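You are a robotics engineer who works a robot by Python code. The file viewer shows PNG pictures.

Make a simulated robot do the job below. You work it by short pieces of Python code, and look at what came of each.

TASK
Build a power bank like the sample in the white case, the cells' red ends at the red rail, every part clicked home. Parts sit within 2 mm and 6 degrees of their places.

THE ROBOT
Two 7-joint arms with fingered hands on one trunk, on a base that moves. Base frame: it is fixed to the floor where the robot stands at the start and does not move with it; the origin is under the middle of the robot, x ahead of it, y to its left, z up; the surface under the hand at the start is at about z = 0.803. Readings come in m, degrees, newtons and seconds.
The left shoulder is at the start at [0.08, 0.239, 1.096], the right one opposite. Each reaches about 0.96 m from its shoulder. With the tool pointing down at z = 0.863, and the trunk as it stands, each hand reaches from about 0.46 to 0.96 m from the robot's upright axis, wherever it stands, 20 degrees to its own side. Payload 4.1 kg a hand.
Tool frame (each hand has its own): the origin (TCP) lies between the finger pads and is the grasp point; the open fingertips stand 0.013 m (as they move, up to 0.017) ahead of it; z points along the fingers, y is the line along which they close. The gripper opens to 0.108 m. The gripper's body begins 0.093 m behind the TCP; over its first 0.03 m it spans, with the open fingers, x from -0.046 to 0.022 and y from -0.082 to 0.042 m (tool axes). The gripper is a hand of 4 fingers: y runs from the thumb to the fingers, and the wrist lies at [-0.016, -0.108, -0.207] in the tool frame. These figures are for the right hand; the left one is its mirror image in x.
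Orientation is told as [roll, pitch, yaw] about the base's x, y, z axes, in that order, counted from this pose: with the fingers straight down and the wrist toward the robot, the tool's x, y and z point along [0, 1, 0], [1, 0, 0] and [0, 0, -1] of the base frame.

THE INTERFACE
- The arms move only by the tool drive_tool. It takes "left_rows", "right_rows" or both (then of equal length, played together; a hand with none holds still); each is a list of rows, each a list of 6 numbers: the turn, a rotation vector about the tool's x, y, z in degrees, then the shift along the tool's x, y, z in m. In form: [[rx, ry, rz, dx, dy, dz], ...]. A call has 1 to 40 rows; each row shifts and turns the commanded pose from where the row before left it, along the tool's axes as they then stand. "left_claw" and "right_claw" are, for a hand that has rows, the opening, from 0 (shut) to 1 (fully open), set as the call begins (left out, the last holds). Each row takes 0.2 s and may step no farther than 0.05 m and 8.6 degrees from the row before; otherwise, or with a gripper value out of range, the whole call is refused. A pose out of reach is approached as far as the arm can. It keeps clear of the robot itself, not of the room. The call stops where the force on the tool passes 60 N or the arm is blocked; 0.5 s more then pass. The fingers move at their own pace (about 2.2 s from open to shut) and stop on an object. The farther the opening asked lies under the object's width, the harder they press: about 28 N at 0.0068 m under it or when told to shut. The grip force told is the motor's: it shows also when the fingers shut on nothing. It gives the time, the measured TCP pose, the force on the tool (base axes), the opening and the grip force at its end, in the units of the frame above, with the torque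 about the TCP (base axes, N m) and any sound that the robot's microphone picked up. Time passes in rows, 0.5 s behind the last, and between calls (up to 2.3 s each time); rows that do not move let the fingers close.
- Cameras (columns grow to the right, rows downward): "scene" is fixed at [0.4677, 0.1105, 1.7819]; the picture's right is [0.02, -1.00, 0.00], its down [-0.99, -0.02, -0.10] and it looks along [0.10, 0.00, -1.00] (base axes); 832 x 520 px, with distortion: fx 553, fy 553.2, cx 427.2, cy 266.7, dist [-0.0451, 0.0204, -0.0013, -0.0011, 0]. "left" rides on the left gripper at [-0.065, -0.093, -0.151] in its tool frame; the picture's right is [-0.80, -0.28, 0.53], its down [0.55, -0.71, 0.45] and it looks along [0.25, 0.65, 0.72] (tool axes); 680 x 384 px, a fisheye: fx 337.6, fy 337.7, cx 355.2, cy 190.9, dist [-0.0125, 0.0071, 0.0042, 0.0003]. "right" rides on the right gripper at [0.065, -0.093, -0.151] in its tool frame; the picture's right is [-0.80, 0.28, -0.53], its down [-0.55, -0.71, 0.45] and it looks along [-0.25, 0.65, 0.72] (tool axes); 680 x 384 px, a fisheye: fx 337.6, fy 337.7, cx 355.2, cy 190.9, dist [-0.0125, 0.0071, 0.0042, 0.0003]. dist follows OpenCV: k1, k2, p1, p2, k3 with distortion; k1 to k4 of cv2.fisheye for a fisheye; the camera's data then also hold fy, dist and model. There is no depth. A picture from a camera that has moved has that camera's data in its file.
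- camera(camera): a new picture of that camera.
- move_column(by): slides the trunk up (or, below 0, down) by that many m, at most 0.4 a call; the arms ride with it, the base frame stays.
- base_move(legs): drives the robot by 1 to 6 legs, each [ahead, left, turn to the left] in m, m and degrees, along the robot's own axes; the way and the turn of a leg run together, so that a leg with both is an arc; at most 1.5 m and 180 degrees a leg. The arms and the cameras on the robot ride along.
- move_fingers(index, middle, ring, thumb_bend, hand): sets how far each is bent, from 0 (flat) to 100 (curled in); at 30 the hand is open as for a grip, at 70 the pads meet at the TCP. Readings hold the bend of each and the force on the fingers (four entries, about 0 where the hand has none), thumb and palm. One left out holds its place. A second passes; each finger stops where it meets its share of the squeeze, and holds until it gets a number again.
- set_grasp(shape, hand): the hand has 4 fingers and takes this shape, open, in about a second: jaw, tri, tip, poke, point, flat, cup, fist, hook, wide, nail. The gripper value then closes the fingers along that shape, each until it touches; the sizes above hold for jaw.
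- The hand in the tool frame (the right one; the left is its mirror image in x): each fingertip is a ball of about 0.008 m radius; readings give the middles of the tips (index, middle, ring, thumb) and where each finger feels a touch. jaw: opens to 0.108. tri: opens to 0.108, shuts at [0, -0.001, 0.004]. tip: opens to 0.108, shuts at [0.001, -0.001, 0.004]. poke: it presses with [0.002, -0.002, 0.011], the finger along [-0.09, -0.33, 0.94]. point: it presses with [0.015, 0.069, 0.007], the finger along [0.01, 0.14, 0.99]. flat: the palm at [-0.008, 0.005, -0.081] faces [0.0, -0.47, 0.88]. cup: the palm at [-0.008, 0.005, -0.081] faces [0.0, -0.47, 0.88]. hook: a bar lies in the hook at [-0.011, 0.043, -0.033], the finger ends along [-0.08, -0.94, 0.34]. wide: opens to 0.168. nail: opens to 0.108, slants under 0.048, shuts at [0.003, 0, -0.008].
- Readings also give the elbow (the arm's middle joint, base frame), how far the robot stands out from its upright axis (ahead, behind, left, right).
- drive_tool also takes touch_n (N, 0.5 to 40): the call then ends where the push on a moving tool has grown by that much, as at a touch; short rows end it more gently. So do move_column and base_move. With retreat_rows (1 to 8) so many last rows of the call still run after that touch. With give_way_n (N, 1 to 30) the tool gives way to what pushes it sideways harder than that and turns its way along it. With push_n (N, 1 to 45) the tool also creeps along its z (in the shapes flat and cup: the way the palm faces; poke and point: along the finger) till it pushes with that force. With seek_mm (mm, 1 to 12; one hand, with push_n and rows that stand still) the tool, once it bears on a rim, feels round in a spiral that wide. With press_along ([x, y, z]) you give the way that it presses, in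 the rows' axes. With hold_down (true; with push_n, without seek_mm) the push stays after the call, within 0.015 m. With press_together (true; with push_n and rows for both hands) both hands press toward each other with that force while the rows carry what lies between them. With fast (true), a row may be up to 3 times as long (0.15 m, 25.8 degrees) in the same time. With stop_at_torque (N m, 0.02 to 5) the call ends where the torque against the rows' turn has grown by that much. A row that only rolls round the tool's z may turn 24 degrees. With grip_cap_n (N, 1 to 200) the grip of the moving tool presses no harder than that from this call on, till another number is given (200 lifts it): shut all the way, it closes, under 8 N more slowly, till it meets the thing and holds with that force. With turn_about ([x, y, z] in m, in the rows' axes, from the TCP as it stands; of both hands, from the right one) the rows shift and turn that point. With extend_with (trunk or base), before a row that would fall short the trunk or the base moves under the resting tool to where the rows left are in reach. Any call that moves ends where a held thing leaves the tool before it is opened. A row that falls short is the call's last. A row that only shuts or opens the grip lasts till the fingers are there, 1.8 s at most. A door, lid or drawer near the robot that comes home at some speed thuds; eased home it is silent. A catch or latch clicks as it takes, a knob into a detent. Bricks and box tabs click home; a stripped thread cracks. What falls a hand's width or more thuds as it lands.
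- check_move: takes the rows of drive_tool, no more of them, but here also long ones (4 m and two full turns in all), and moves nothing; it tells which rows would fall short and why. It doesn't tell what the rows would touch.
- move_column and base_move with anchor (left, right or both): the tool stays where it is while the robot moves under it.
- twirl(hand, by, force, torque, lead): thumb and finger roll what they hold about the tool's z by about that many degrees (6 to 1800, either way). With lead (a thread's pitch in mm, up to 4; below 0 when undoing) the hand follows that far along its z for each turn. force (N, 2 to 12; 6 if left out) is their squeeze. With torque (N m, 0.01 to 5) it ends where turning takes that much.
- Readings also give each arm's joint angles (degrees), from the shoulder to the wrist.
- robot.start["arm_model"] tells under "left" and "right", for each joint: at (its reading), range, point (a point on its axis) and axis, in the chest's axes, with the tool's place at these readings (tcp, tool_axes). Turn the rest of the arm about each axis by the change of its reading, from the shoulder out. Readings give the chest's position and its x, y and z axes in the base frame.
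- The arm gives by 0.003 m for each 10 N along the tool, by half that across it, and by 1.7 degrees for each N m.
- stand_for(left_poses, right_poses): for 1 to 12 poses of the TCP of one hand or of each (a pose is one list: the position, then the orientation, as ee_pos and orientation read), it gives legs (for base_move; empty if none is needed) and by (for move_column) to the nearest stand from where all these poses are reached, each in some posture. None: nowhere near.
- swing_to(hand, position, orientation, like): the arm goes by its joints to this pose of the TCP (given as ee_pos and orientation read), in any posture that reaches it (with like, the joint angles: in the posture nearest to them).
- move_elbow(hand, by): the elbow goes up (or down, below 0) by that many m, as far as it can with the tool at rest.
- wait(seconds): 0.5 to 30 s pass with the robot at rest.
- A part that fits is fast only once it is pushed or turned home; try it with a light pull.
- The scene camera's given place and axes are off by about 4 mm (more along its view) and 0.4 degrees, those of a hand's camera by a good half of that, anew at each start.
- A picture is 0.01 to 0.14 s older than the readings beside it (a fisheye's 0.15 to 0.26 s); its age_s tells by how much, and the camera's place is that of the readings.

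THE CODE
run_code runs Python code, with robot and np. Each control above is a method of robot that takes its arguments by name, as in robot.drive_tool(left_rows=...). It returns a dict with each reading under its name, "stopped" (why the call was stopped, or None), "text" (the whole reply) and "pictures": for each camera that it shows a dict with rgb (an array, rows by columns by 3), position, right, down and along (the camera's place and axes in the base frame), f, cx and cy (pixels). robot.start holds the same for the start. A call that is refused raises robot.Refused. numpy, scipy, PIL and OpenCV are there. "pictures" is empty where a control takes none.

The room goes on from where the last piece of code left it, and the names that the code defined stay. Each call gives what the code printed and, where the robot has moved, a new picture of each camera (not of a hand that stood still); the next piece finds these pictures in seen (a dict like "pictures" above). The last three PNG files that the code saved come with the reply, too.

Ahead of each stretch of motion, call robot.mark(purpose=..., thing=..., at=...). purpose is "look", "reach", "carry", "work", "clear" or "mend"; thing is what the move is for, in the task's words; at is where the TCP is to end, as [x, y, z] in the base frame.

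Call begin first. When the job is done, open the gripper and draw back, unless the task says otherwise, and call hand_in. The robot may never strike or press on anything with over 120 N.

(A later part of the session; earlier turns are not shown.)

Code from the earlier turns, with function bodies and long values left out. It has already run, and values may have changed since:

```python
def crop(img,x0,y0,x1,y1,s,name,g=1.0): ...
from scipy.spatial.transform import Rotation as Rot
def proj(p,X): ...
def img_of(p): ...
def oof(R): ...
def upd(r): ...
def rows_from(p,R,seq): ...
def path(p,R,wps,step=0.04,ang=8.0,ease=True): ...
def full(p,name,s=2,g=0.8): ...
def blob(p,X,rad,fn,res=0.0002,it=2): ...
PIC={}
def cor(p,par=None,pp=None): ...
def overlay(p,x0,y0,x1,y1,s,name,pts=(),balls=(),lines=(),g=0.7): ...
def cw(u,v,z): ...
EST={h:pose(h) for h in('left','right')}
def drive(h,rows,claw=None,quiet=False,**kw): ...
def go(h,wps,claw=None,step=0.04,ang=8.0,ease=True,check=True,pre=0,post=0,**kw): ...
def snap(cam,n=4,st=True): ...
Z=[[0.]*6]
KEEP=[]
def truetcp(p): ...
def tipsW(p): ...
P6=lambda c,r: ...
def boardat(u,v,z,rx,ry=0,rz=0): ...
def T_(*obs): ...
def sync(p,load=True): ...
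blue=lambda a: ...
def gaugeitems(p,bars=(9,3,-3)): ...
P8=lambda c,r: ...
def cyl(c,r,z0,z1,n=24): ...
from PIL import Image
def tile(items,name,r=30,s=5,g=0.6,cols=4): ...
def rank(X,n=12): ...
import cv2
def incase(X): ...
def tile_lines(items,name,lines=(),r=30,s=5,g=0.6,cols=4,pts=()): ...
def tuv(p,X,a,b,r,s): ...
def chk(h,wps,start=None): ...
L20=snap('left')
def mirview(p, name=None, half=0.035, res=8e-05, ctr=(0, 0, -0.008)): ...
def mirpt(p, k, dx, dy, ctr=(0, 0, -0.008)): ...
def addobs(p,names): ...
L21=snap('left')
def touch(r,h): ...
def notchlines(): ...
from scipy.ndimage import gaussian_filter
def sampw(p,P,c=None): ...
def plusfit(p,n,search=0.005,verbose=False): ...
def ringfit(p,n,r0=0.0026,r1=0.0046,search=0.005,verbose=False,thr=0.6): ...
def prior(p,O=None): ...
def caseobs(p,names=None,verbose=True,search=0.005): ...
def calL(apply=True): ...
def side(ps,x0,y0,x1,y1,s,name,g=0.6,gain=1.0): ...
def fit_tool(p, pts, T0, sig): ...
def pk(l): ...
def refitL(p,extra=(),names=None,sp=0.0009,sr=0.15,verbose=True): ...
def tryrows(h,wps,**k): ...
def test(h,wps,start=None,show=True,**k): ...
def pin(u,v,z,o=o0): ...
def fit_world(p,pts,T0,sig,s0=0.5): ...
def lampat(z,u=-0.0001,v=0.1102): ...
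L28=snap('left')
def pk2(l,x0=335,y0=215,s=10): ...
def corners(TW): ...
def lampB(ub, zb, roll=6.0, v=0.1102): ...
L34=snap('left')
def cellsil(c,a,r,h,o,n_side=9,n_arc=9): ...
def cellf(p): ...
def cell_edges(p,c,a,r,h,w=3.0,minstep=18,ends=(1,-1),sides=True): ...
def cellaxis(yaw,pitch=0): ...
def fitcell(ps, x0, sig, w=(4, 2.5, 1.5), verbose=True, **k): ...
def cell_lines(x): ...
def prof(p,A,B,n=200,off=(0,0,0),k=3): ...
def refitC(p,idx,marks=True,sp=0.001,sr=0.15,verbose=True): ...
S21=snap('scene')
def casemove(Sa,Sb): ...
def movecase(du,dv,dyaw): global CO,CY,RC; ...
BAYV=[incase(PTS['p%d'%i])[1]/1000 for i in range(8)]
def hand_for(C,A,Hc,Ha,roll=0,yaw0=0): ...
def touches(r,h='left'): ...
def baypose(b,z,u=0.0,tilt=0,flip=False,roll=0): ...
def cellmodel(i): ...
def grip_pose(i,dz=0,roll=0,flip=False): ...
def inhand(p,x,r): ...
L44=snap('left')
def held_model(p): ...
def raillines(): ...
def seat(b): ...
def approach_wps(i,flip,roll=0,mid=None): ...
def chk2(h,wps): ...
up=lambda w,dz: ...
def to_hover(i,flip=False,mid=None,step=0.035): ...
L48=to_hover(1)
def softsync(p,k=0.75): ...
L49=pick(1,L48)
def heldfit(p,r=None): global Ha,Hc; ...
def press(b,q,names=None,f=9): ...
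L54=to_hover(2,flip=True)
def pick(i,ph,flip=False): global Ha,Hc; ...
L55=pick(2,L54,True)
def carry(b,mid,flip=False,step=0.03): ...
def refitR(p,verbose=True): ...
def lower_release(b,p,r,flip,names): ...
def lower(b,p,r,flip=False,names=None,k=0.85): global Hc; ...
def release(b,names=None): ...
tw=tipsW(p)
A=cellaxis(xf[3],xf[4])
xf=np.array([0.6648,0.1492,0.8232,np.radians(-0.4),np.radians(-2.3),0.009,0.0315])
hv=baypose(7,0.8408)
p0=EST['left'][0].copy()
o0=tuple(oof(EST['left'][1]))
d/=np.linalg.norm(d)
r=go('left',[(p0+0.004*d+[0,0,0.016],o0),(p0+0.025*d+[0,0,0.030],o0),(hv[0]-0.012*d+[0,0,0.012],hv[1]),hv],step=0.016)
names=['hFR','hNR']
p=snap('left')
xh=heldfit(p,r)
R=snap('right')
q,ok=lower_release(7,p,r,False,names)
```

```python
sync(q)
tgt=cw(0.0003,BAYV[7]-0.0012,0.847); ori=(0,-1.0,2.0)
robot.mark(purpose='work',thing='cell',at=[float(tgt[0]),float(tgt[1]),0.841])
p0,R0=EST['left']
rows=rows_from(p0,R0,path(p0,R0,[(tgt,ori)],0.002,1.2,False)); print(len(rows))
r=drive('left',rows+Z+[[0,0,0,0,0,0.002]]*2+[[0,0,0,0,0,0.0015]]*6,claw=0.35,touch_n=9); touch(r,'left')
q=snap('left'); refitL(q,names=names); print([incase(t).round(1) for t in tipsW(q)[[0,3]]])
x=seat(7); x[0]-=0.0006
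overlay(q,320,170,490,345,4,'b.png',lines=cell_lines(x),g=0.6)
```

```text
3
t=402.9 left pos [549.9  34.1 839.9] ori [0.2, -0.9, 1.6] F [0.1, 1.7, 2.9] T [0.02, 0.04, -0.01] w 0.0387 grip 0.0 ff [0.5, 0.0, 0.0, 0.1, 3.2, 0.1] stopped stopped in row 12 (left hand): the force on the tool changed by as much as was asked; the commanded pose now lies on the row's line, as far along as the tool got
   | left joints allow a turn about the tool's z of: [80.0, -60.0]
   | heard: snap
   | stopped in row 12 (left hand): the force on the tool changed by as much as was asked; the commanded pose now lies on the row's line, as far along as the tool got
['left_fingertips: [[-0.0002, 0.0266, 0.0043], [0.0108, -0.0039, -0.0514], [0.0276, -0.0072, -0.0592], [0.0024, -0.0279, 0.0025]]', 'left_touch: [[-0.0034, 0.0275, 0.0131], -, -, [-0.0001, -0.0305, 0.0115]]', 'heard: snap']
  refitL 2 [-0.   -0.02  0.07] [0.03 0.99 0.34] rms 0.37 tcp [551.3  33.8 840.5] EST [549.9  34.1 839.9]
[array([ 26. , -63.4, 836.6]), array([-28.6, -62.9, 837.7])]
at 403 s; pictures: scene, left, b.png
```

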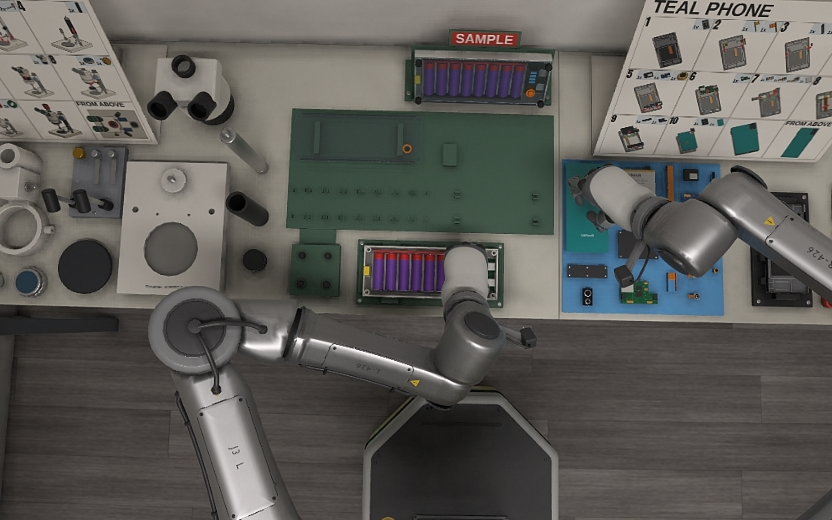

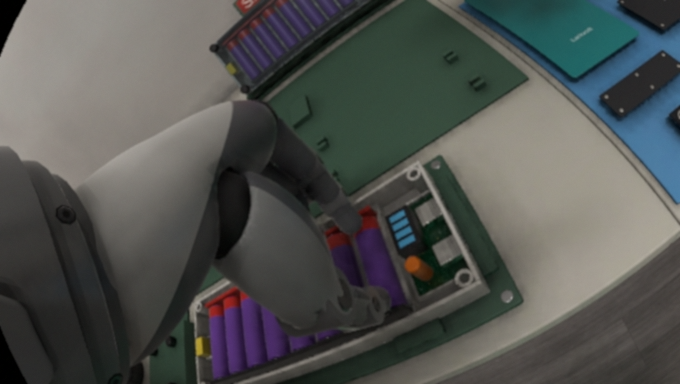

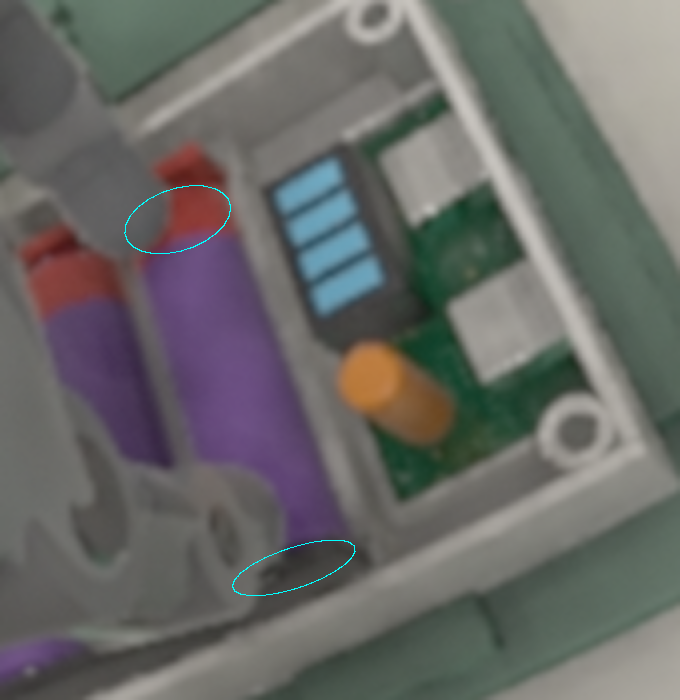

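```python
Lq=q
def ortho(p,z,x0,x1,y0,y1,res,lo=None,hi=None,grid=0.01,gray=False):
    Y,X=np.meshgrid(np.arange(y1,y0,-res),np.arange(x1,x0,-res))
    P=np.stack([X,Y,np.full_like(X,z)],-1); im,ok=sampw(p,P)
    g=im.mean(-1)
    lo=np.percentile(g[ok],12) if lo is None else lo; hi=np.percentile(g[ok],80)*1.25 if hi is None else hi
    a=(np.clip((im-lo*0.6)/(hi-lo*0.6),0,1)*255*ok[...,None]).astype(np.uint8).copy()
    if grid:
        for x in np.arange(np.ceil(x0/grid)*grid,x1,grid):
            r=int(round((x1-x)/res)); cv2.putText(a,'%d'%round(x*1000),(2,r+4),0,0.35,(255,255,0),1)
            for y in np.arange(np.ceil(y0/grid)*grid,y1,grid): a[min(r,a.shape[0]-1),min(int(round((y1-y)/res)),a.shape[1]-1)]=(0,255,255)
        for y in np.arange(np.ceil(y0/grid/2)*grid*2,y1,grid*2): cv2.putText(a,'%d'%round(y*1000),(int(round((y1-y)/res))-10,10),0,0.35,(255,255,0),1)
    return a
allp={k:globals()[k] for k in globals() if k[0] in 'LR' and k[1:].isdigit() and isinstance(globals()[k],dict)}
for k,pp in allp.items():
    if k[0]=='L' or int(k[1:])>40:
        c=cor(pp); uv=proj(c,np.array([[0.75,0.115,0.815],[0.75,0.348,0.815],[0.838,0.115,0.815],[0.838,0.348,0.815]]))
        print(k,np.round(c['position'],3),round(oof(pp['tcp'][1])[2]) if 'tcp' in pp else None,uv.round().astype(int).tolist(), id(pp) in PIC)
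```

```text
L0 [0.441 0.348 1.171] 0 [[555, 58], [429, 146], [519, 33], [404, 111]] True
L4 [0.441 0.349 1.171] 0 [[555, 58], [429, 146], [519, 33], [404, 111]] True
L5 [0.44  0.351 1.171] 0 [[556, 58], [429, 145], [519, 33], [405, 110]] True
L6 [0.44  0.351 1.171] 0 [[556, 58], [429, 145], [519, 33], [405, 110]] True
L8 [0.44  0.35  1.171] 0 [[556, 58], [429, 145], [519, 33], [405, 110]] True
L15 [0.44  0.351 1.171] 0 [[556, 58], [429, 145], [519, 33], [405, 110]] True
R41 [0.54  0.123 0.986] -60 [[62, 44], [-231, 153], [56, -18], [-201, 58]] True
R42 [0.54  0.123 0.976] -60 [[59, 33], [-246, 148], [53, -28], [-213, 50]] True
R43 [0.563 0.119 0.974] -72 [[0, 71], [-313, 285], [-19, 1], [-309, 158]] True
R44 [0.563 0.119 0.974] -72 [[0, 71], [-314, 285], [-19, 1], [-309, 158]] True
R45 [ 0.542 -0.148  1.041] 35 [[261, 33], [210, -57], [319, 35], [258, -51]] True
L20 [0.546 0.187 1.101] 1 [[506, 133], [328, 249], [465, 88], [313, 193]] True
L21 [0.709 0.019 0.978] 3 [[353, 357], [158, 412], [321, 231], [156, 331]] True
L22 [0.712 0.019 0.959] 3 [[334, 361], [141, 413], [304, 225], [140, 329]] True
R46 [ 0.542 -0.154  1.04 ] 35 [[259, 33], [208, -55], [317, 35], [256, -49]] False
L23 [0.712 0.019 0.959] 3 [[334, 361], [141, 413], [304, 225], [140, 329]] True
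R47 [ 0.542 -0.154  1.04 ] 35 [[259, 33], [208, -55], [317, 35], [256, -49]] False
L24 [0.608 0.115 0.987] 88 [[745, 180], [502, 3], [801, 98], [564, -36]] True
L25 [0.617 0.104 0.973] 91 [[765, 178], [514, 2], [829, 91], [578, -38]] True
L26 [0.615 0.105 0.975] 90 [[757, 180], [510, 3], [820, 95], [574, -37]] True
R48 [ 0.542 -0.154  1.04 ] 35 [[259, 33], [208, -55], [317, 35], [256, -49]] False
L27 [0.625 0.115 0.979] 89 [[746, 197], [498, 5], [812, 108], [564, -36]] True
L28 [0.614 0.112 0.982] 90 [[755, 187], [512, 0], [819, 103], [576, -39]] True
L29 [0.618 0.113 0.979] 91 [[760, 186], [512, -4], [826, 100], [577, -45]] True
L30 [0.619 0.112 0.977] 91 [[760, 184], [511, -6], [826, 97], [576, -47]] True
L31 [0.619 0.114 0.977] 91 [[762, 186], [512, -6], [829, 99], [577, -46]] True
L32 [0.616 0.113 0.969] 91 [[768, 179], [511, -12], [833, 93], [577, -51]] True
L33 [0.618 0.115 0.964] 92 [[775, 186], [515, -15], [843, 98], [583, -54]] True
L34 [0.618 0.119 0.967] 92 [[772, 188], [513, -20], [840, 102], [582, -58]] True
L35 [0.585 0.233 0.98 ] 1 [[571, -4], [335, 199], [499, -37], [314, 131]] True
L36 [0.582 0.241 0.959] 2 [[570, -36], [323, 177], [495, -63], [304, 110]] True
L37 [0.585 0.239 0.957] 2 [[572, -37], [321, 179], [496, -64], [303, 110]] True
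L38 [0.579 0.24  0.953] 2 [[572, -36], [323, 179], [498, -60], [307, 112]] True
L39 [0.561 0.217 0.997] 2 [[550, 23], [335, 203], [489, -10], [319, 142]] True
L40 [0.561 0.217 0.996] 2 [[550, 23], [335, 204], [489, -10], [319, 142]] True
L41 [0.561 0.217 0.996] 2 [[550, 23], [335, 204], [489, -10], [319, 142]] True
L42 [0.559 0.241 0.97 ] 1 [[551, -22], [329, 176], [485, -46], [311, 116]] True
L43 [0.561 0.243 0.954] 0 [[544, -45], [315, 165], [476, -64], [298, 105]] True
L44 [0.462 0.119 0.995] 3 [[386, 58], [221, 182], [362, 27], [224, 136]] True
L45 [0.463 0.12  0.992] 3 [[384, 53], [218, 179], [360, 23], [221, 133]] True
R49 [ 0.541 -0.153  1.041] 35 [[260, 34], [209, -55], [318, 35], [257, -49]] False
L46 [0.463 0.12  0.993] 3 [[384, 53], [219, 179], [361, 23], [222, 134]] True
L47 [0.463 0.12  0.991] 3 [[383, 53], [218, 179], [360, 23], [221, 133]] True
L48 [0.579 0.236 0.985] 2 [[560, 44], [306, 209], [497, 4], [294, 140]] True
L49 [0.579 0.235 0.969] 2 [[556, 28], [291, 201], [490, -9], [282, 132]] True
L50 [0.645 0.24  0.995] -178 [[396, 591], [820, 414], [434, 700], [879, 561]] True
R50 [ 0.541 -0.153  1.041] 35 [[260, 34], [209, -55], [317, 35], [257, -49]] False
L51 [0.646 0.235 0.991] -178 [[395, 593], [827, 412], [432, 704], [886, 562]] True
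L52 [0.646 0.236 0.991] -178 [[395, 592], [826, 411], [432, 703], [884, 561]] True
L53 [0.645 0.236 0.989] -178 [[393, 594], [827, 411], [431, 705], [886, 562]] True
L54 [0.77  0.341 0.982] -178 [[226, 435], [554, 322], [246, 543], [625, 487]] True
L55 [0.768 0.341 0.97 ] -178 [[213, 435], [554, 321], [233, 547], [628, 497]] True
L56 [0.768 0.341 0.97 ] -178 [[211, 435], [554, 321], [231, 547], [628, 498]] True
L57 [0.462 0.076 0.997] 3 [[355, 87], [204, 204], [338, 53], [209, 158]] True
L58 [0.461 0.074 0.99 ] 4 [[353, 82], [203, 199], [338, 48], [208, 153]] True
R51 [ 0.541 -0.15   1.041] 35 [[261, 33], [210, -56], [319, 34], [258, -51]] True
L59 [0.461 0.074 0.991] 3 [[355, 82], [204, 199], [339, 48], [210, 154]] True
L60 [0.461 0.073 0.989] 4 [[352, 80], [202, 198], [337, 46], [208, 152]] True
L61 [0.577 0.174 0.984] 2 [[494, 84], [251, 244], [442, 37], [248, 174]] True
L62 [0.579 0.173 0.969] 3 [[488, 70], [237, 238], [434, 24], [237, 168]] True
L63 [0.46  0.053 0.999] 3 [[335, 100], [194, 213], [322, 64], [199, 167]] True
L64 [0.457 0.054 0.991] 2 [[331, 97], [190, 212], [318, 62], [196, 167]] True
L65 [0.457 0.055 0.988] 2 [[330, 95], [188, 211], [317, 60], [194, 166]] True
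L66 [0.578 0.142 0.985] 2 [[458, 106], [229, 259], [412, 54], [228, 190]] True
L67 [0.577 0.142 0.969] 2 [[451, 94], [216, 254], [405, 44], [219, 184]] True
L68 [0.458 0.031 0.997] 2 [[318, 113], [185, 221], [308, 75], [191, 176]] True
L69 [0.456 0.031 0.99 ] 2 [[315, 109], [182, 218], [305, 72], [188, 173]] True
L70 [0.456 0.031 0.989] 2 [[313, 107], [180, 218], [303, 70], [186, 172]] True
L71 [0.577 0.11  0.984] 2 [[422, 131], [210, 273], [385, 74], [212, 205]] True
L72 [0.577 0.112 0.967] 3 [[412, 115], [194, 266], [376, 60], [199, 197]] True
L73 [0.649 0.15  0.995] -177 [[554, 567], [916, 299], [593, 694], [997, 440]] True
L74 [0.647 0.147 0.99 ] -178 [[561, 570], [923, 290], [603, 698], [1005, 432]] True
R52 [ 0.541 -0.151  1.041] 35 [[260, 33], [209, -56], [318, 35], [257, -50]] True
at 403 s; pictures: none, as the robot has not moved
```

```python
ims=[ortho(pp,0.8155,0.73,0.86,0.09,0.37,0.00025) for pp in (L28,L20)]
Image.fromarray(np.vstack(ims)).save('a.png')
ims=[ortho(pp,0.8155,0.73,0.86,0.09,0.37,0.00025) for pp in (L48,S21)]
Image.fromarray(np.vstack(ims)).save('b.png')
crop(img_of(L28),470,0,680,200,5,'c.png',g=0.6)
```

```text
at 403 s; pictures: a.png, b.png, c.png
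```

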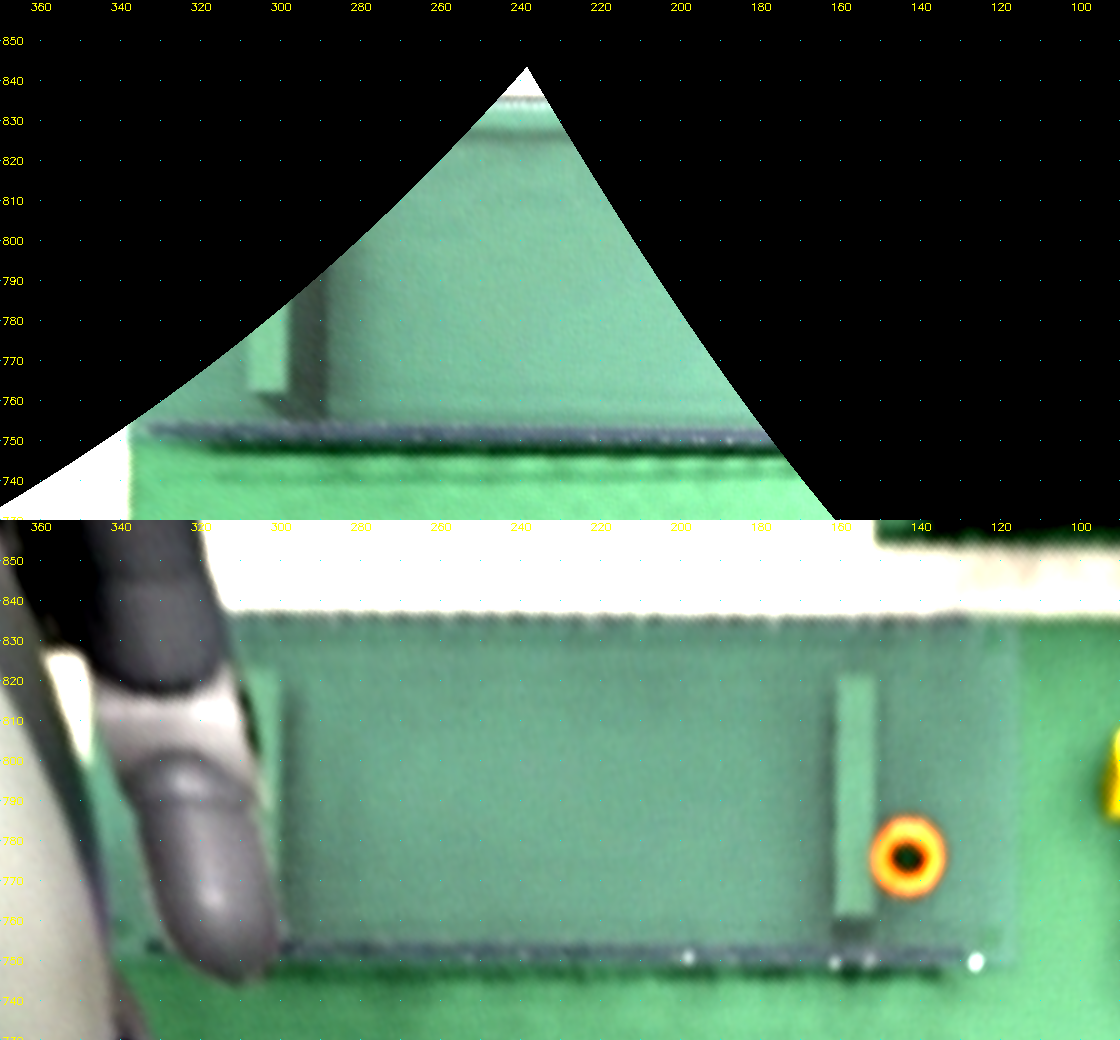

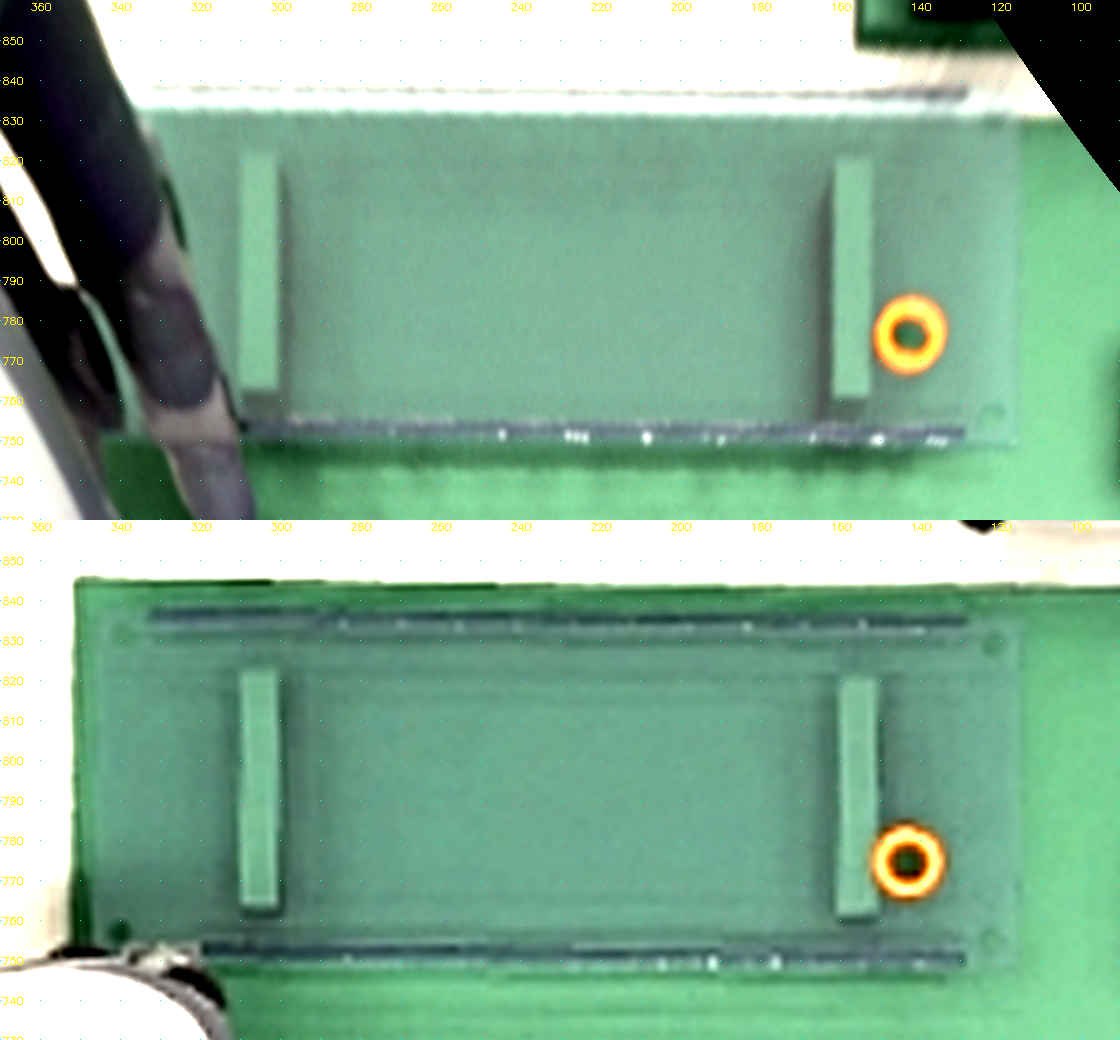

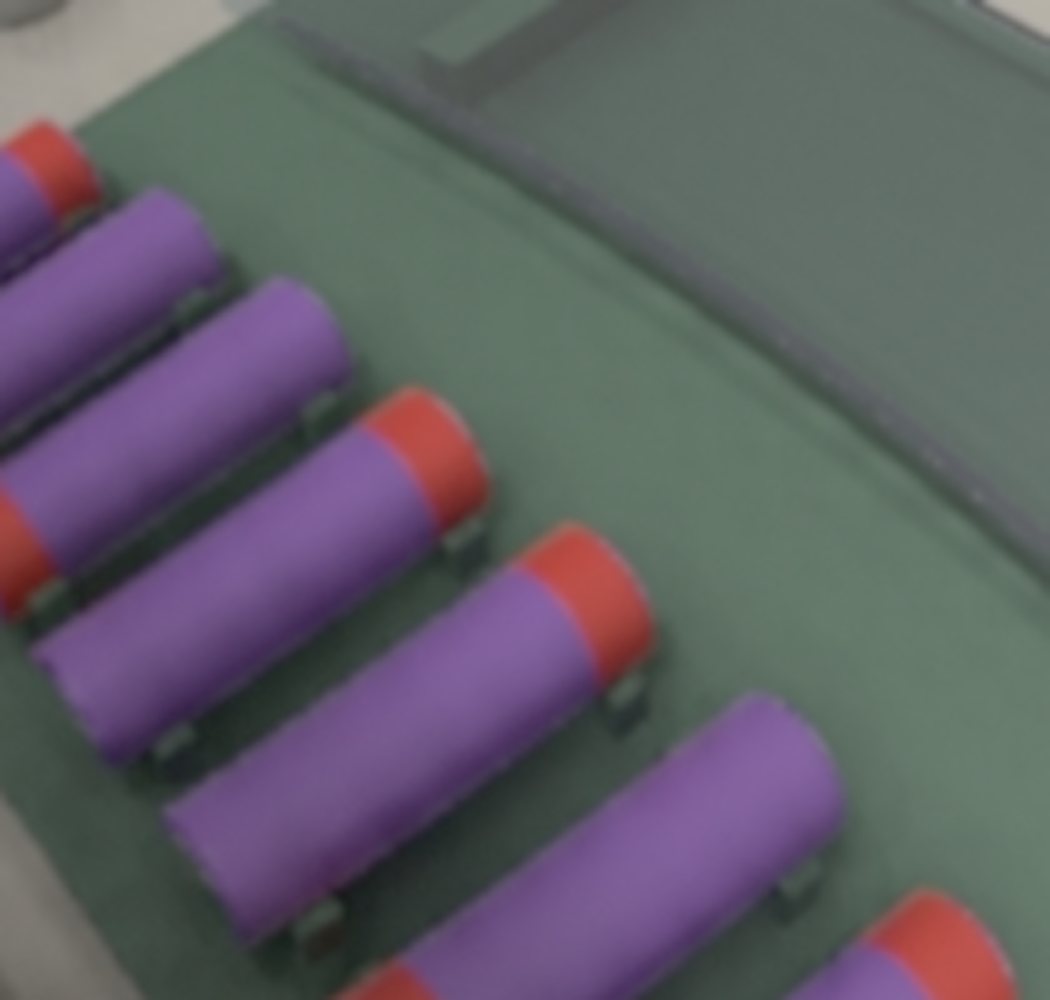

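```python
def enh(p,x0,y0,x1,y1,s,name=None,lo=None,hi=None):
    a=img_of(p)[y0:y1,x0:x1].astype(np.float32); g=a.mean(-1)
    lo=np.percentile(g,2)*0.8 if lo is None else lo; hi=np.percentile(g,90)*1.2 if hi is None else hi
    a=cv2.resize(a,None,fx=s,fy=s,interpolation=cv2.INTER_CUBIC); a=(np.clip((a-lo)/(hi-lo),0,1)*255).astype(np.uint8)
    if name: Image.fromarray(a).save(name)
    return a
enh(L54,440,250,680,384,5,'a.png')
enh(L48,380,0,600,150,5,'b.png')
full(L21,'c.png',2,0.6)
```

```text
at 403 s; pictures: a.png, b.png, c.png
```

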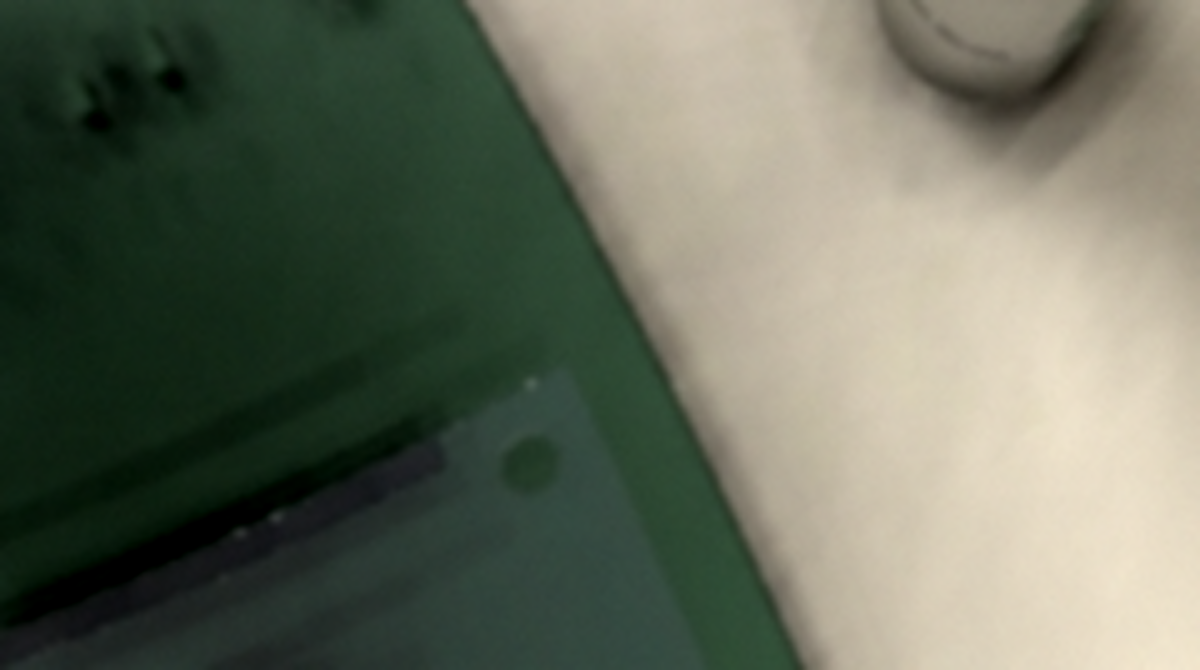

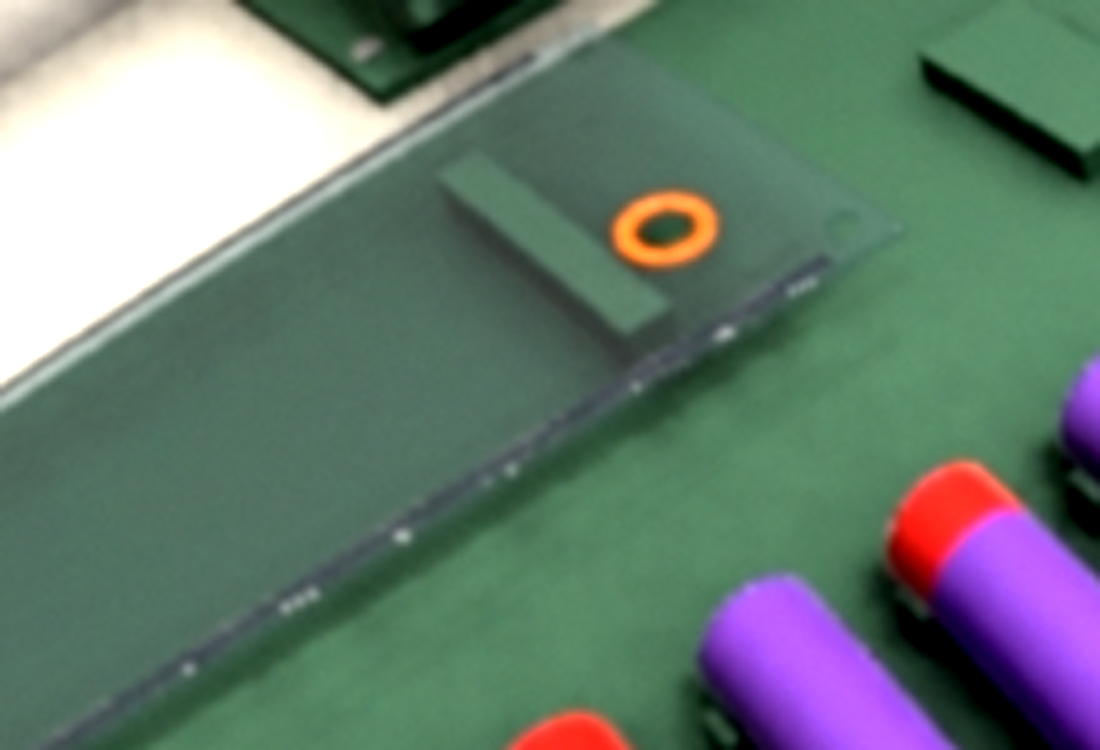

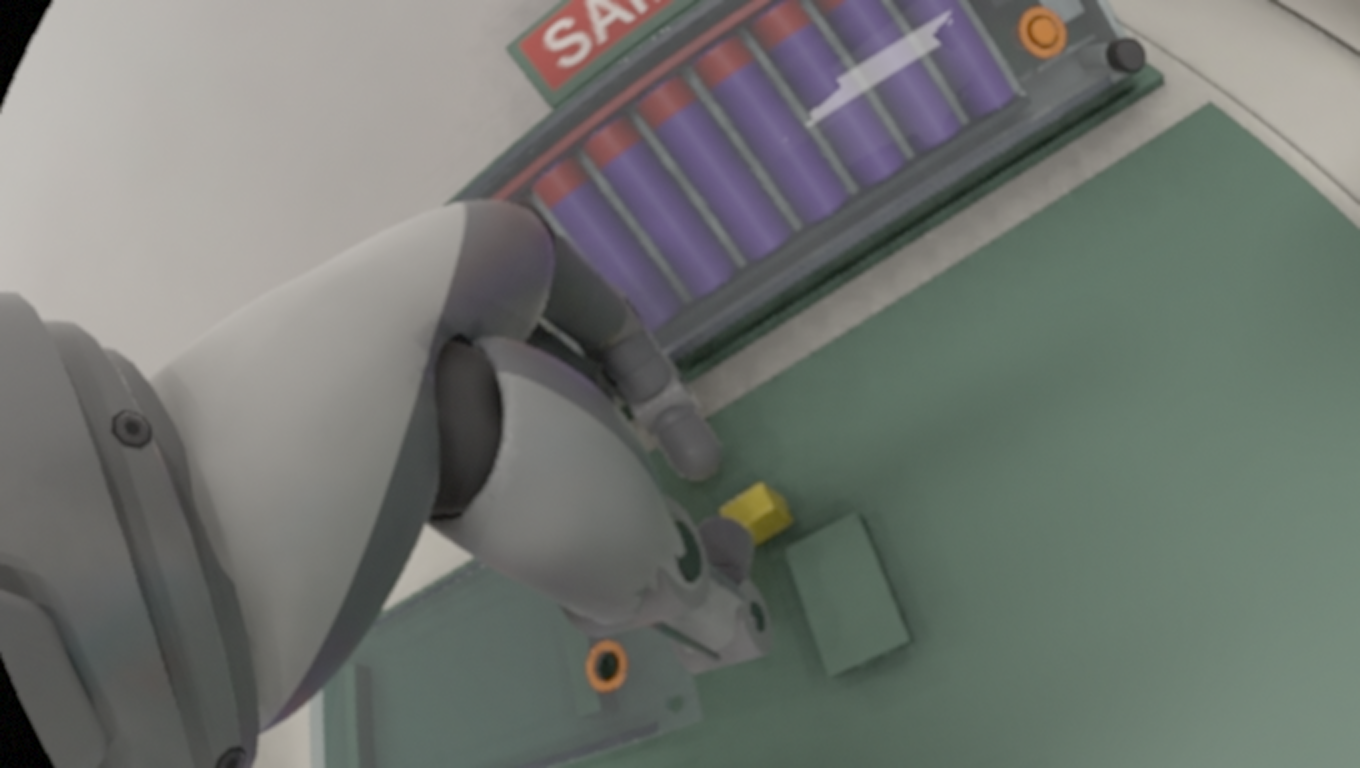

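```python
def strip(p,z,xc,y0,y1,half=0.012,res=0.0001,ny=60,slope=0.0):
    xs=np.arange(xc-half,xc+half,res); ys=np.linspace(y0,y1,ny)
    P=np.stack([xs[None,:]+slope*(ys[:,None]-0.231),np.repeat(ys[:,None],len(xs),1),np.full((ny,len(xs)),z)],-1)
    im,ok=sampw(p,P); return xs,np.median(im,0),ok.mean()
def plotstrips(items,name,xc,half=0.012):
    rows=[]
    for lab,p,y0,y1 in items:
        xs,pr,ok=strip(p,0.8155,xc,y0,y1,half,slope=0.0105)
        c=cor(p)['position']; sl=(xc-c[0])/(c[2]-0.8155)
        H=110; W=len(xs)*4; a=np.zeros((H,W,3),np.uint8)
        lo,hi=pr.min(),pr.max(); a[:25]=np.repeat(np.clip((pr-lo*0.8)/(hi-lo*0.8),0,1)*255,4,0)[None]
        for x in np.arange(np.ceil(xs[0]*1000),xs[-1]*1000):
            cc=int((x/1000-xs[0])/0.0001*4); cv2.line(a,(cc,25),(cc,H),(70,70,70) if x%5 else (130,130,130),1)
            if x%5==0: cv2.putText(a,'%d'%x,(cc+2,H-3),0,0.35,(255,255,0),1)
        for k,col in enumerate([(255,80,80),(80,255,80),(80,140,255)]):
            v=pr[:,k]; v=(v-lo)/(hi-lo); cv2.polylines(a,[np.c_[np.arange(len(xs))*4,H-12-v*68].astype(np.int32)],False,col,1)
        cv2.putText(a,'%s slope %.2f ok %.1f'%(lab,sl,ok),(4,40),0,0.45,(255,255,255),1); rows.append(a)
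    Image.fromarray(np.vstack(rows)).save(name)
plotstrips([('L54',L54,0.30,0.328),('L55',L55,0.30,0.328),('L54 end',L54,0.3435,0.345),('S21',S21,0.2,0.29),('L20',L20,0.2,0.29),('L28',L28,0.21,0.28),('L34',L34,0.21,0.28),('L48',L48,0.18,0.28),('L44',L44,0.18,0.24)],'a.png',0.751)
plotstrips([('S21',S21,0.2,0.29),('L20',L20,0.2,0.29),('L21',L21,0.22,0.28),('L48',L48,0.18,0.28),('L49',L49,0.18,0.28),('L28',L28,0.235,0.243),('L44',L44,0.18,0.24)],'b.png',0.836)
```

```text
at 403 s; pictures: a.png, b.png
```

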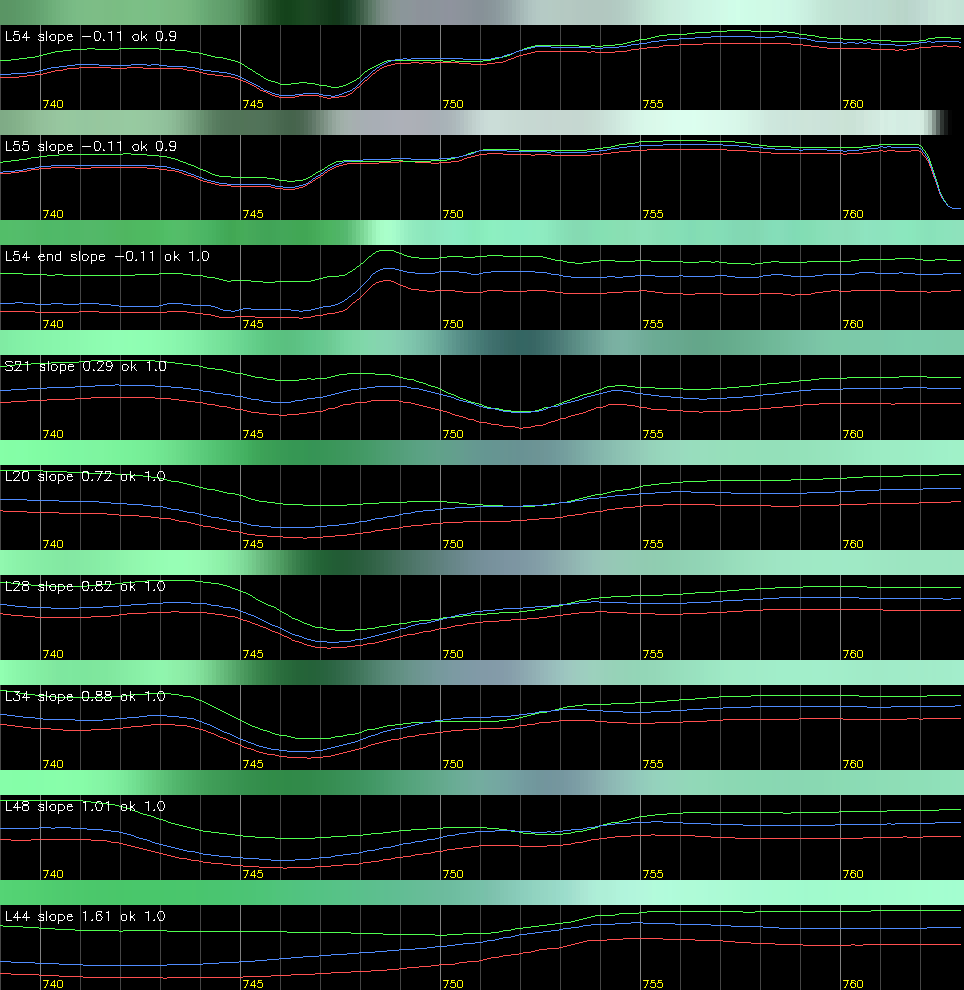

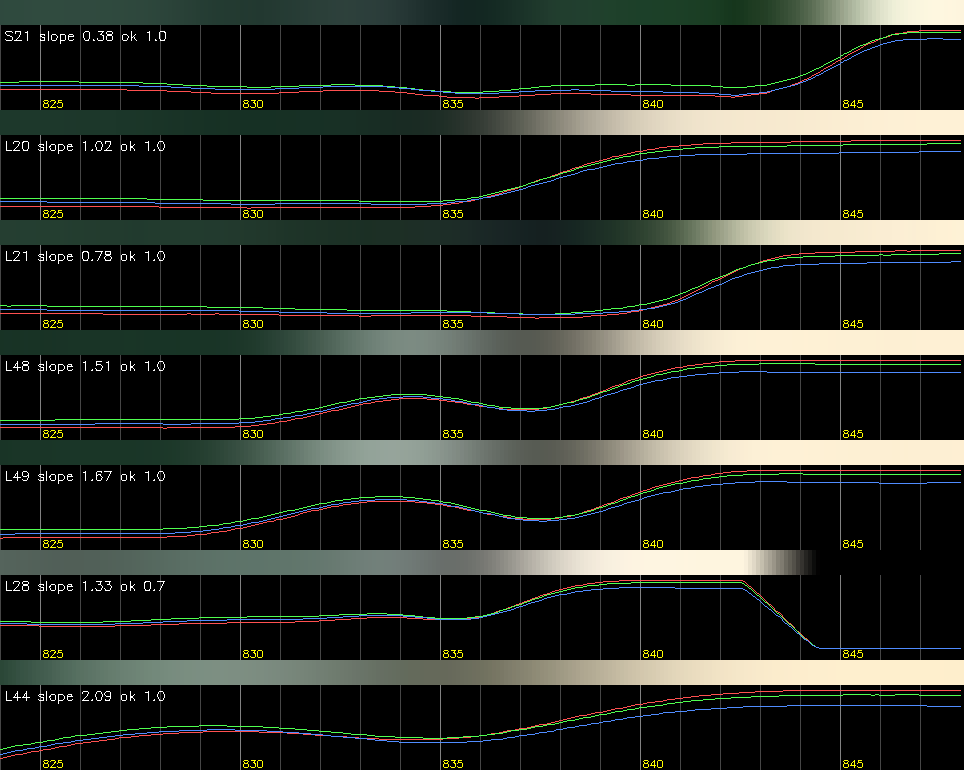

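```python
orange=lambda a:a[...,0]-a[...,2]
def ringc(p,X,res=0.0002,it=3,rad=0.0125):
    X=np.array(X,float); q=cor(p); n=int(rad/res); g=np.arange(-n,n+1)*res
    for _ in range(it):
        G=np.stack(list(np.meshgrid(X[0]+g,X[1]+g,indexing='ij'))+[np.full((len(g),len(g)),X[2])],-1)
        a,ok=sampw(p,G); v=orange(a); m=np.hypot(*np.meshgrid(g,g))<=rad; lo,hi=np.percentile(v[m],15),np.percentile(v[m],97)
        w=np.clip((v-lo)/(hi-lo)-0.35,0,0.3)*m; X=(G*w[...,None]).sum((0,1))/w.sum()
    rr=np.hypot(G[...,0]-X[0],G[...,1]-X[1]); pr=[v[(rr>=r)&(rr<r+0.0005)].mean() for r in np.arange(0,0.012,0.0005)]
    return X,np.round(pr).astype(int)
obs=[]
for k in ['S21','S23','L20','L21','L22','L48','L49','L61','L62','L66','L67','L71','L72','R52','R51']:
    pp=globals()[k]; X,pr=ringc(pp,[0.775,0.143,0.8166]); c=cor(pp)['position']
    print(k,(X*1000).round(1),'slope',((X-c)[:2]/(c[2]-X[2])).round(2), pr if k in('L21','L72','S21') else '')
    obs.append((X,(X-c)[:2]/(c[2]-X[2])))
A=[];b=[]
for X,s in obs: A+=[[1,0,s[0]],[0,1,s[1]]]; b+=[X[0],X[1]]
sol=np.linalg.lstsq(np.array(A),np.array(b),rcond=None)[0]; print(sol[:2],0.8166+sol[2])
```

```text
S21 [774.3 143.1 816.6] slope [0.32 0.04] [ 0  1  4  7 13 20 28 37 46 55 62 67 68 67 62 55 46 36 26 18 10  4  0 -3]
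S23 [774.3 143.1 816.6] slope [0.32 0.04] 
L20 [774.9 143.2 816.6] slope [ 0.81 -0.15] 
L21 [775.7 144.8 816.6] slope [0.42 0.78] [ 0  0  0  0  0  1  4 12 23 40 57 72 81 83 75 60 42 25 12  4  0 -2 -2 -2]
L22 [775.8 143.6 816.6] slope [0.45 0.88] 
L48 [775.2 143.3 816.6] slope [ 1.16 -0.55] 
L49 [775.2 142.9 816.6] slope [ 1.28 -0.6 ] 
L61 [774.5 142.9 816.6] slope [ 1.17 -0.18] 
L62 [774.7 143.  816.6] slope [ 1.28 -0.2 ] 
L66 [774.7 142.9 816.6] slope [1.17 0.  ] 
L67 [774.9 143.  816.6] slope [1.3  0.01] 
L71 [775.  143.2 816.6] slope [1.18 0.2 ] 
L72 [775.1 143.1 816.6] slope [1.31 0.21] [-4 -4 -3 -1  3  9 17 28 43 59 75 88 96 97 90 78 61 44 28 16  7  2 -1 -3]
R52 [772.9 142.3 816.6] slope [1.03 1.31] 
R51 [771.4 141.  816.6] slope [1.03 1.3 ] 
[0.7749 0.1431] 0.8162653993296072
at 403 s; pictures: none, as the robot has not moved
```

```python
S=snap('scene',n=8); S24=S
def stripx(p,xc,y,z=0.8165,w=0.012,fn=lambda a:a[...,2]-a[...,1]):
    xs=np.arange(xc-0.006,xc+0.006,0.0001); ys=np.linspace(y-w,y+w,50)
    P=np.stack([xs[None,:]+0.0105*(ys[:,None]-y),np.repeat(ys[:,None],len(xs),1),np.full((50,len(xs)),z)],-1)
    im,ok=sampw(p,P); v=np.median(fn(im),0); i=np.argmax(gaussian_filter(v,5)); s=slice(max(i-12,0),i+13)
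    c=np.polyfit(xs[s]-xs[i],v[s],2); return xs[i]-c[1]/2/c[0]
dark=lambda a:-a[...,1]
for pp in (S24,S21):
    ys=np.arange(0.145,0.32,0.02)
    xn=np.array([stripx(pp,0.7515+0.0105*(y-0.231),y,fn=dark) for y in ys]); xf_=np.array([stripx(pp,0.8355+0.0105*(y-0.231),y,fn=dark) for y in ys])
    a=np.polyfit(ys-0.231,xn,1); b=np.polyfit(ys-0.231,xf_,1); print((xn*1000).round(1),(xf_*1000).round(1)); print('near',a[1].round(4),np.degrees(a[0]).round(2),'far',b[1].round(4),np.degrees(b[0]).round(2))
green=lambda a:-a[...,2]
for X in [(0.7545,0.122),(0.829,0.122),(0.757,0.340),(0.831,0.339)]:
    print(X,(blob(S24,[X[0],X[1],0.8160],0.004,green,it=4)[1]*1000).round(1))
print(ringc(S24,[0.775,0.143,0.8166])[0])
Image.fromarray(ortho(S24,0.8162,0.73,0.86,0.09,0.37,0.00025)).save('a.png')
Image.fromarray(ortho(S24,0.8216,0.50,0.62,0.24,0.36,0.0002,lo=10,hi=110)).save('b.png')
```

```text
[751.  751.1 751.3 751.5 751.3 751.8 752.1 752.1 752.4] [834.4 834.9 835.  835.  835.  835.6 835.6 835.9 836.5]
near 0.7517 0.5 far 0.8354 0.62
[751.  750.9 751.4 751.5 751.4 751.9 752.1 752.  752.1] [834.4 834.8 835.  835.  835.1 835.6 835.6 835.7 836.6]
near 0.7516 0.45 far 0.8354 0.62
(0.7545, 0.122) [755.  123.3 816. ]
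(0.829, 0.122) [828.9 122.1 816. ]
(0.757, 0.34) [757.3 338.9 816. ]
(0.831, 0.339) [830.8 339.  816. ]
[0.7743 0.1431 0.8166]
at 404 s; pictures: scene, a.png, b.png
```

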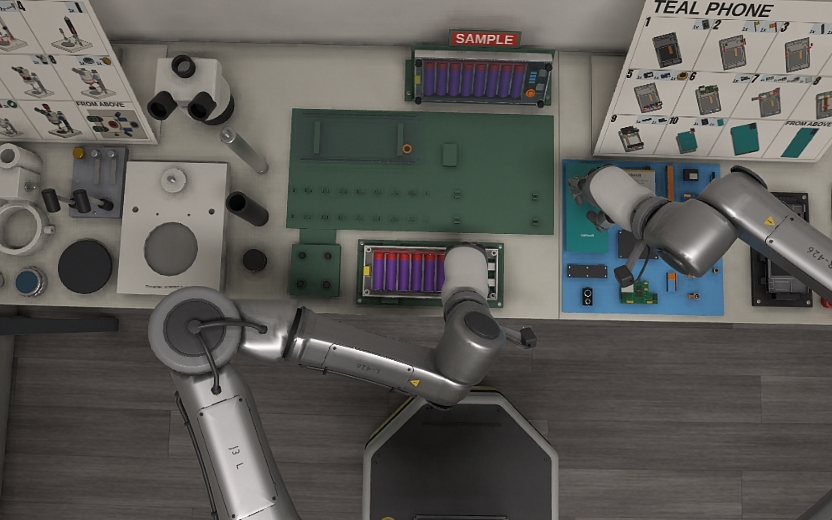

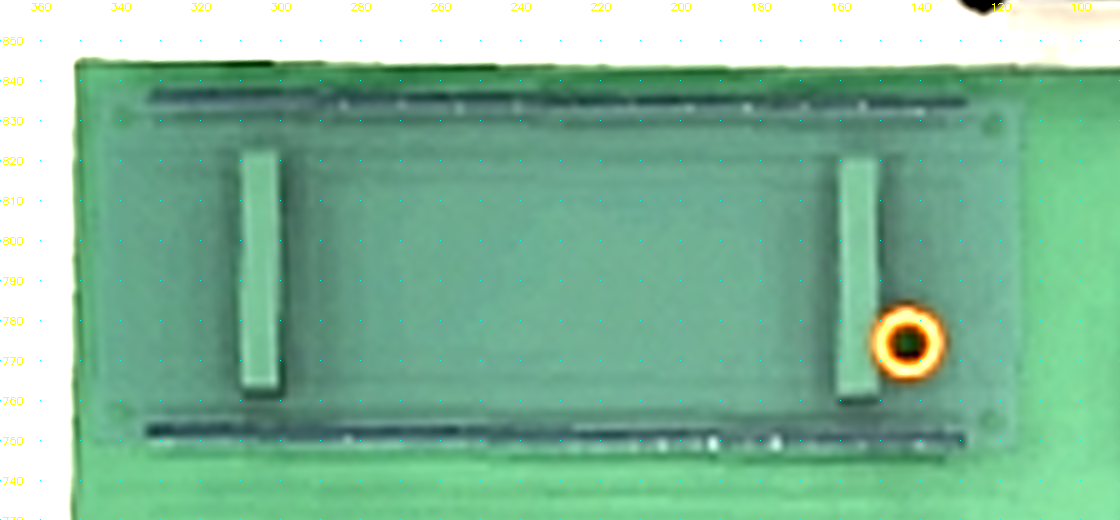

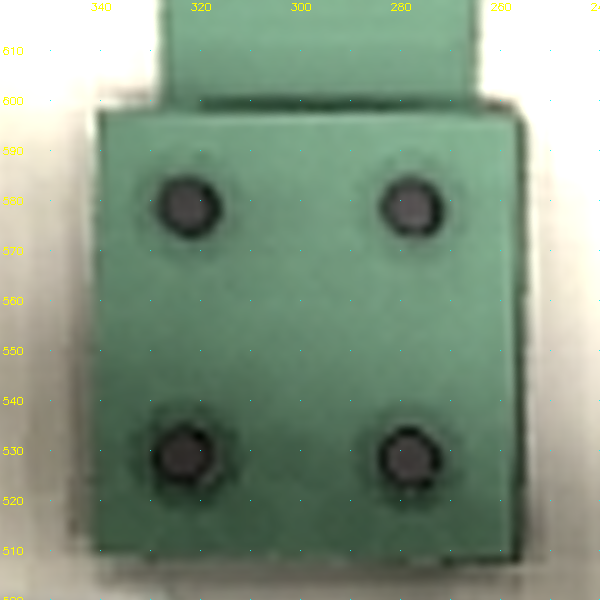

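```python
sync(Lq)
LID=(np.array([0.7932,0.2309,0.8153]),Rot.from_euler('z',-0.56,degrees=True).as_matrix())
p0,R0=EST['left']; o0=tuple(oof(R0))
hov=(np.array([0.7932,0.228,0.843]),(0,-1.0,-0.5))
robot.mark(purpose='reach',thing='lid',at=[0.793,0.228,0.819])
r=go('left',[(p0+[0,0,0.016],o0),(p0+[0.025,0.02,0.032],o0),(hov[0]+[-0.02,-0.016,0.016],hov[1]),hov],claw=0.95,step=0.04,pre=0)
r=robot.set_grasp(shape='tri',hand='left'); upd(r); print(r['left_fingertips'])
p=snap('left'); PIC[id(p)]=prior(p); KEEP.append(p); L80=p
print((tipsW(p)*1000).round(1), truetcp(p)[0])
print(ringc(p,[0.775,0.143,0.8165])[0])
Image.fromarray(ortho(p,0.8162,0.73,0.86,0.09,0.37,0.00025)).save('a.png')
```

```text
t=406.6 left pos [790.7 230.5 841.7] ori [-0.5, -1.1, 0.0] F [0.2, 0.3, -0.6] T [-0.04, 0.04, 0.01] w 0.1015 grip 0.0 ff [0.0, 0.0, 0.0, 0.0, 0.1, 0.0] stopped None
   | left joints allow a turn about the tool's z of: [90.0, -110.0]
[[-0.0089, 0.0607, 0.0033], [0.0093, 0.0586, 0.0034], [0.0276, -0.0072, -0.0592], [0.0064, -0.0609, 0.0026]]
[[853.1 220.5 839.7]
 [854.7 238.5 838.7]
 [784.  257.2 900.7]
 [731.5 235.6 838. ]] [0.7923 0.2293 0.8418]
[0.7756 0.1438 0.8165]
at 408 s; pictures: scene, left, a.png
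```

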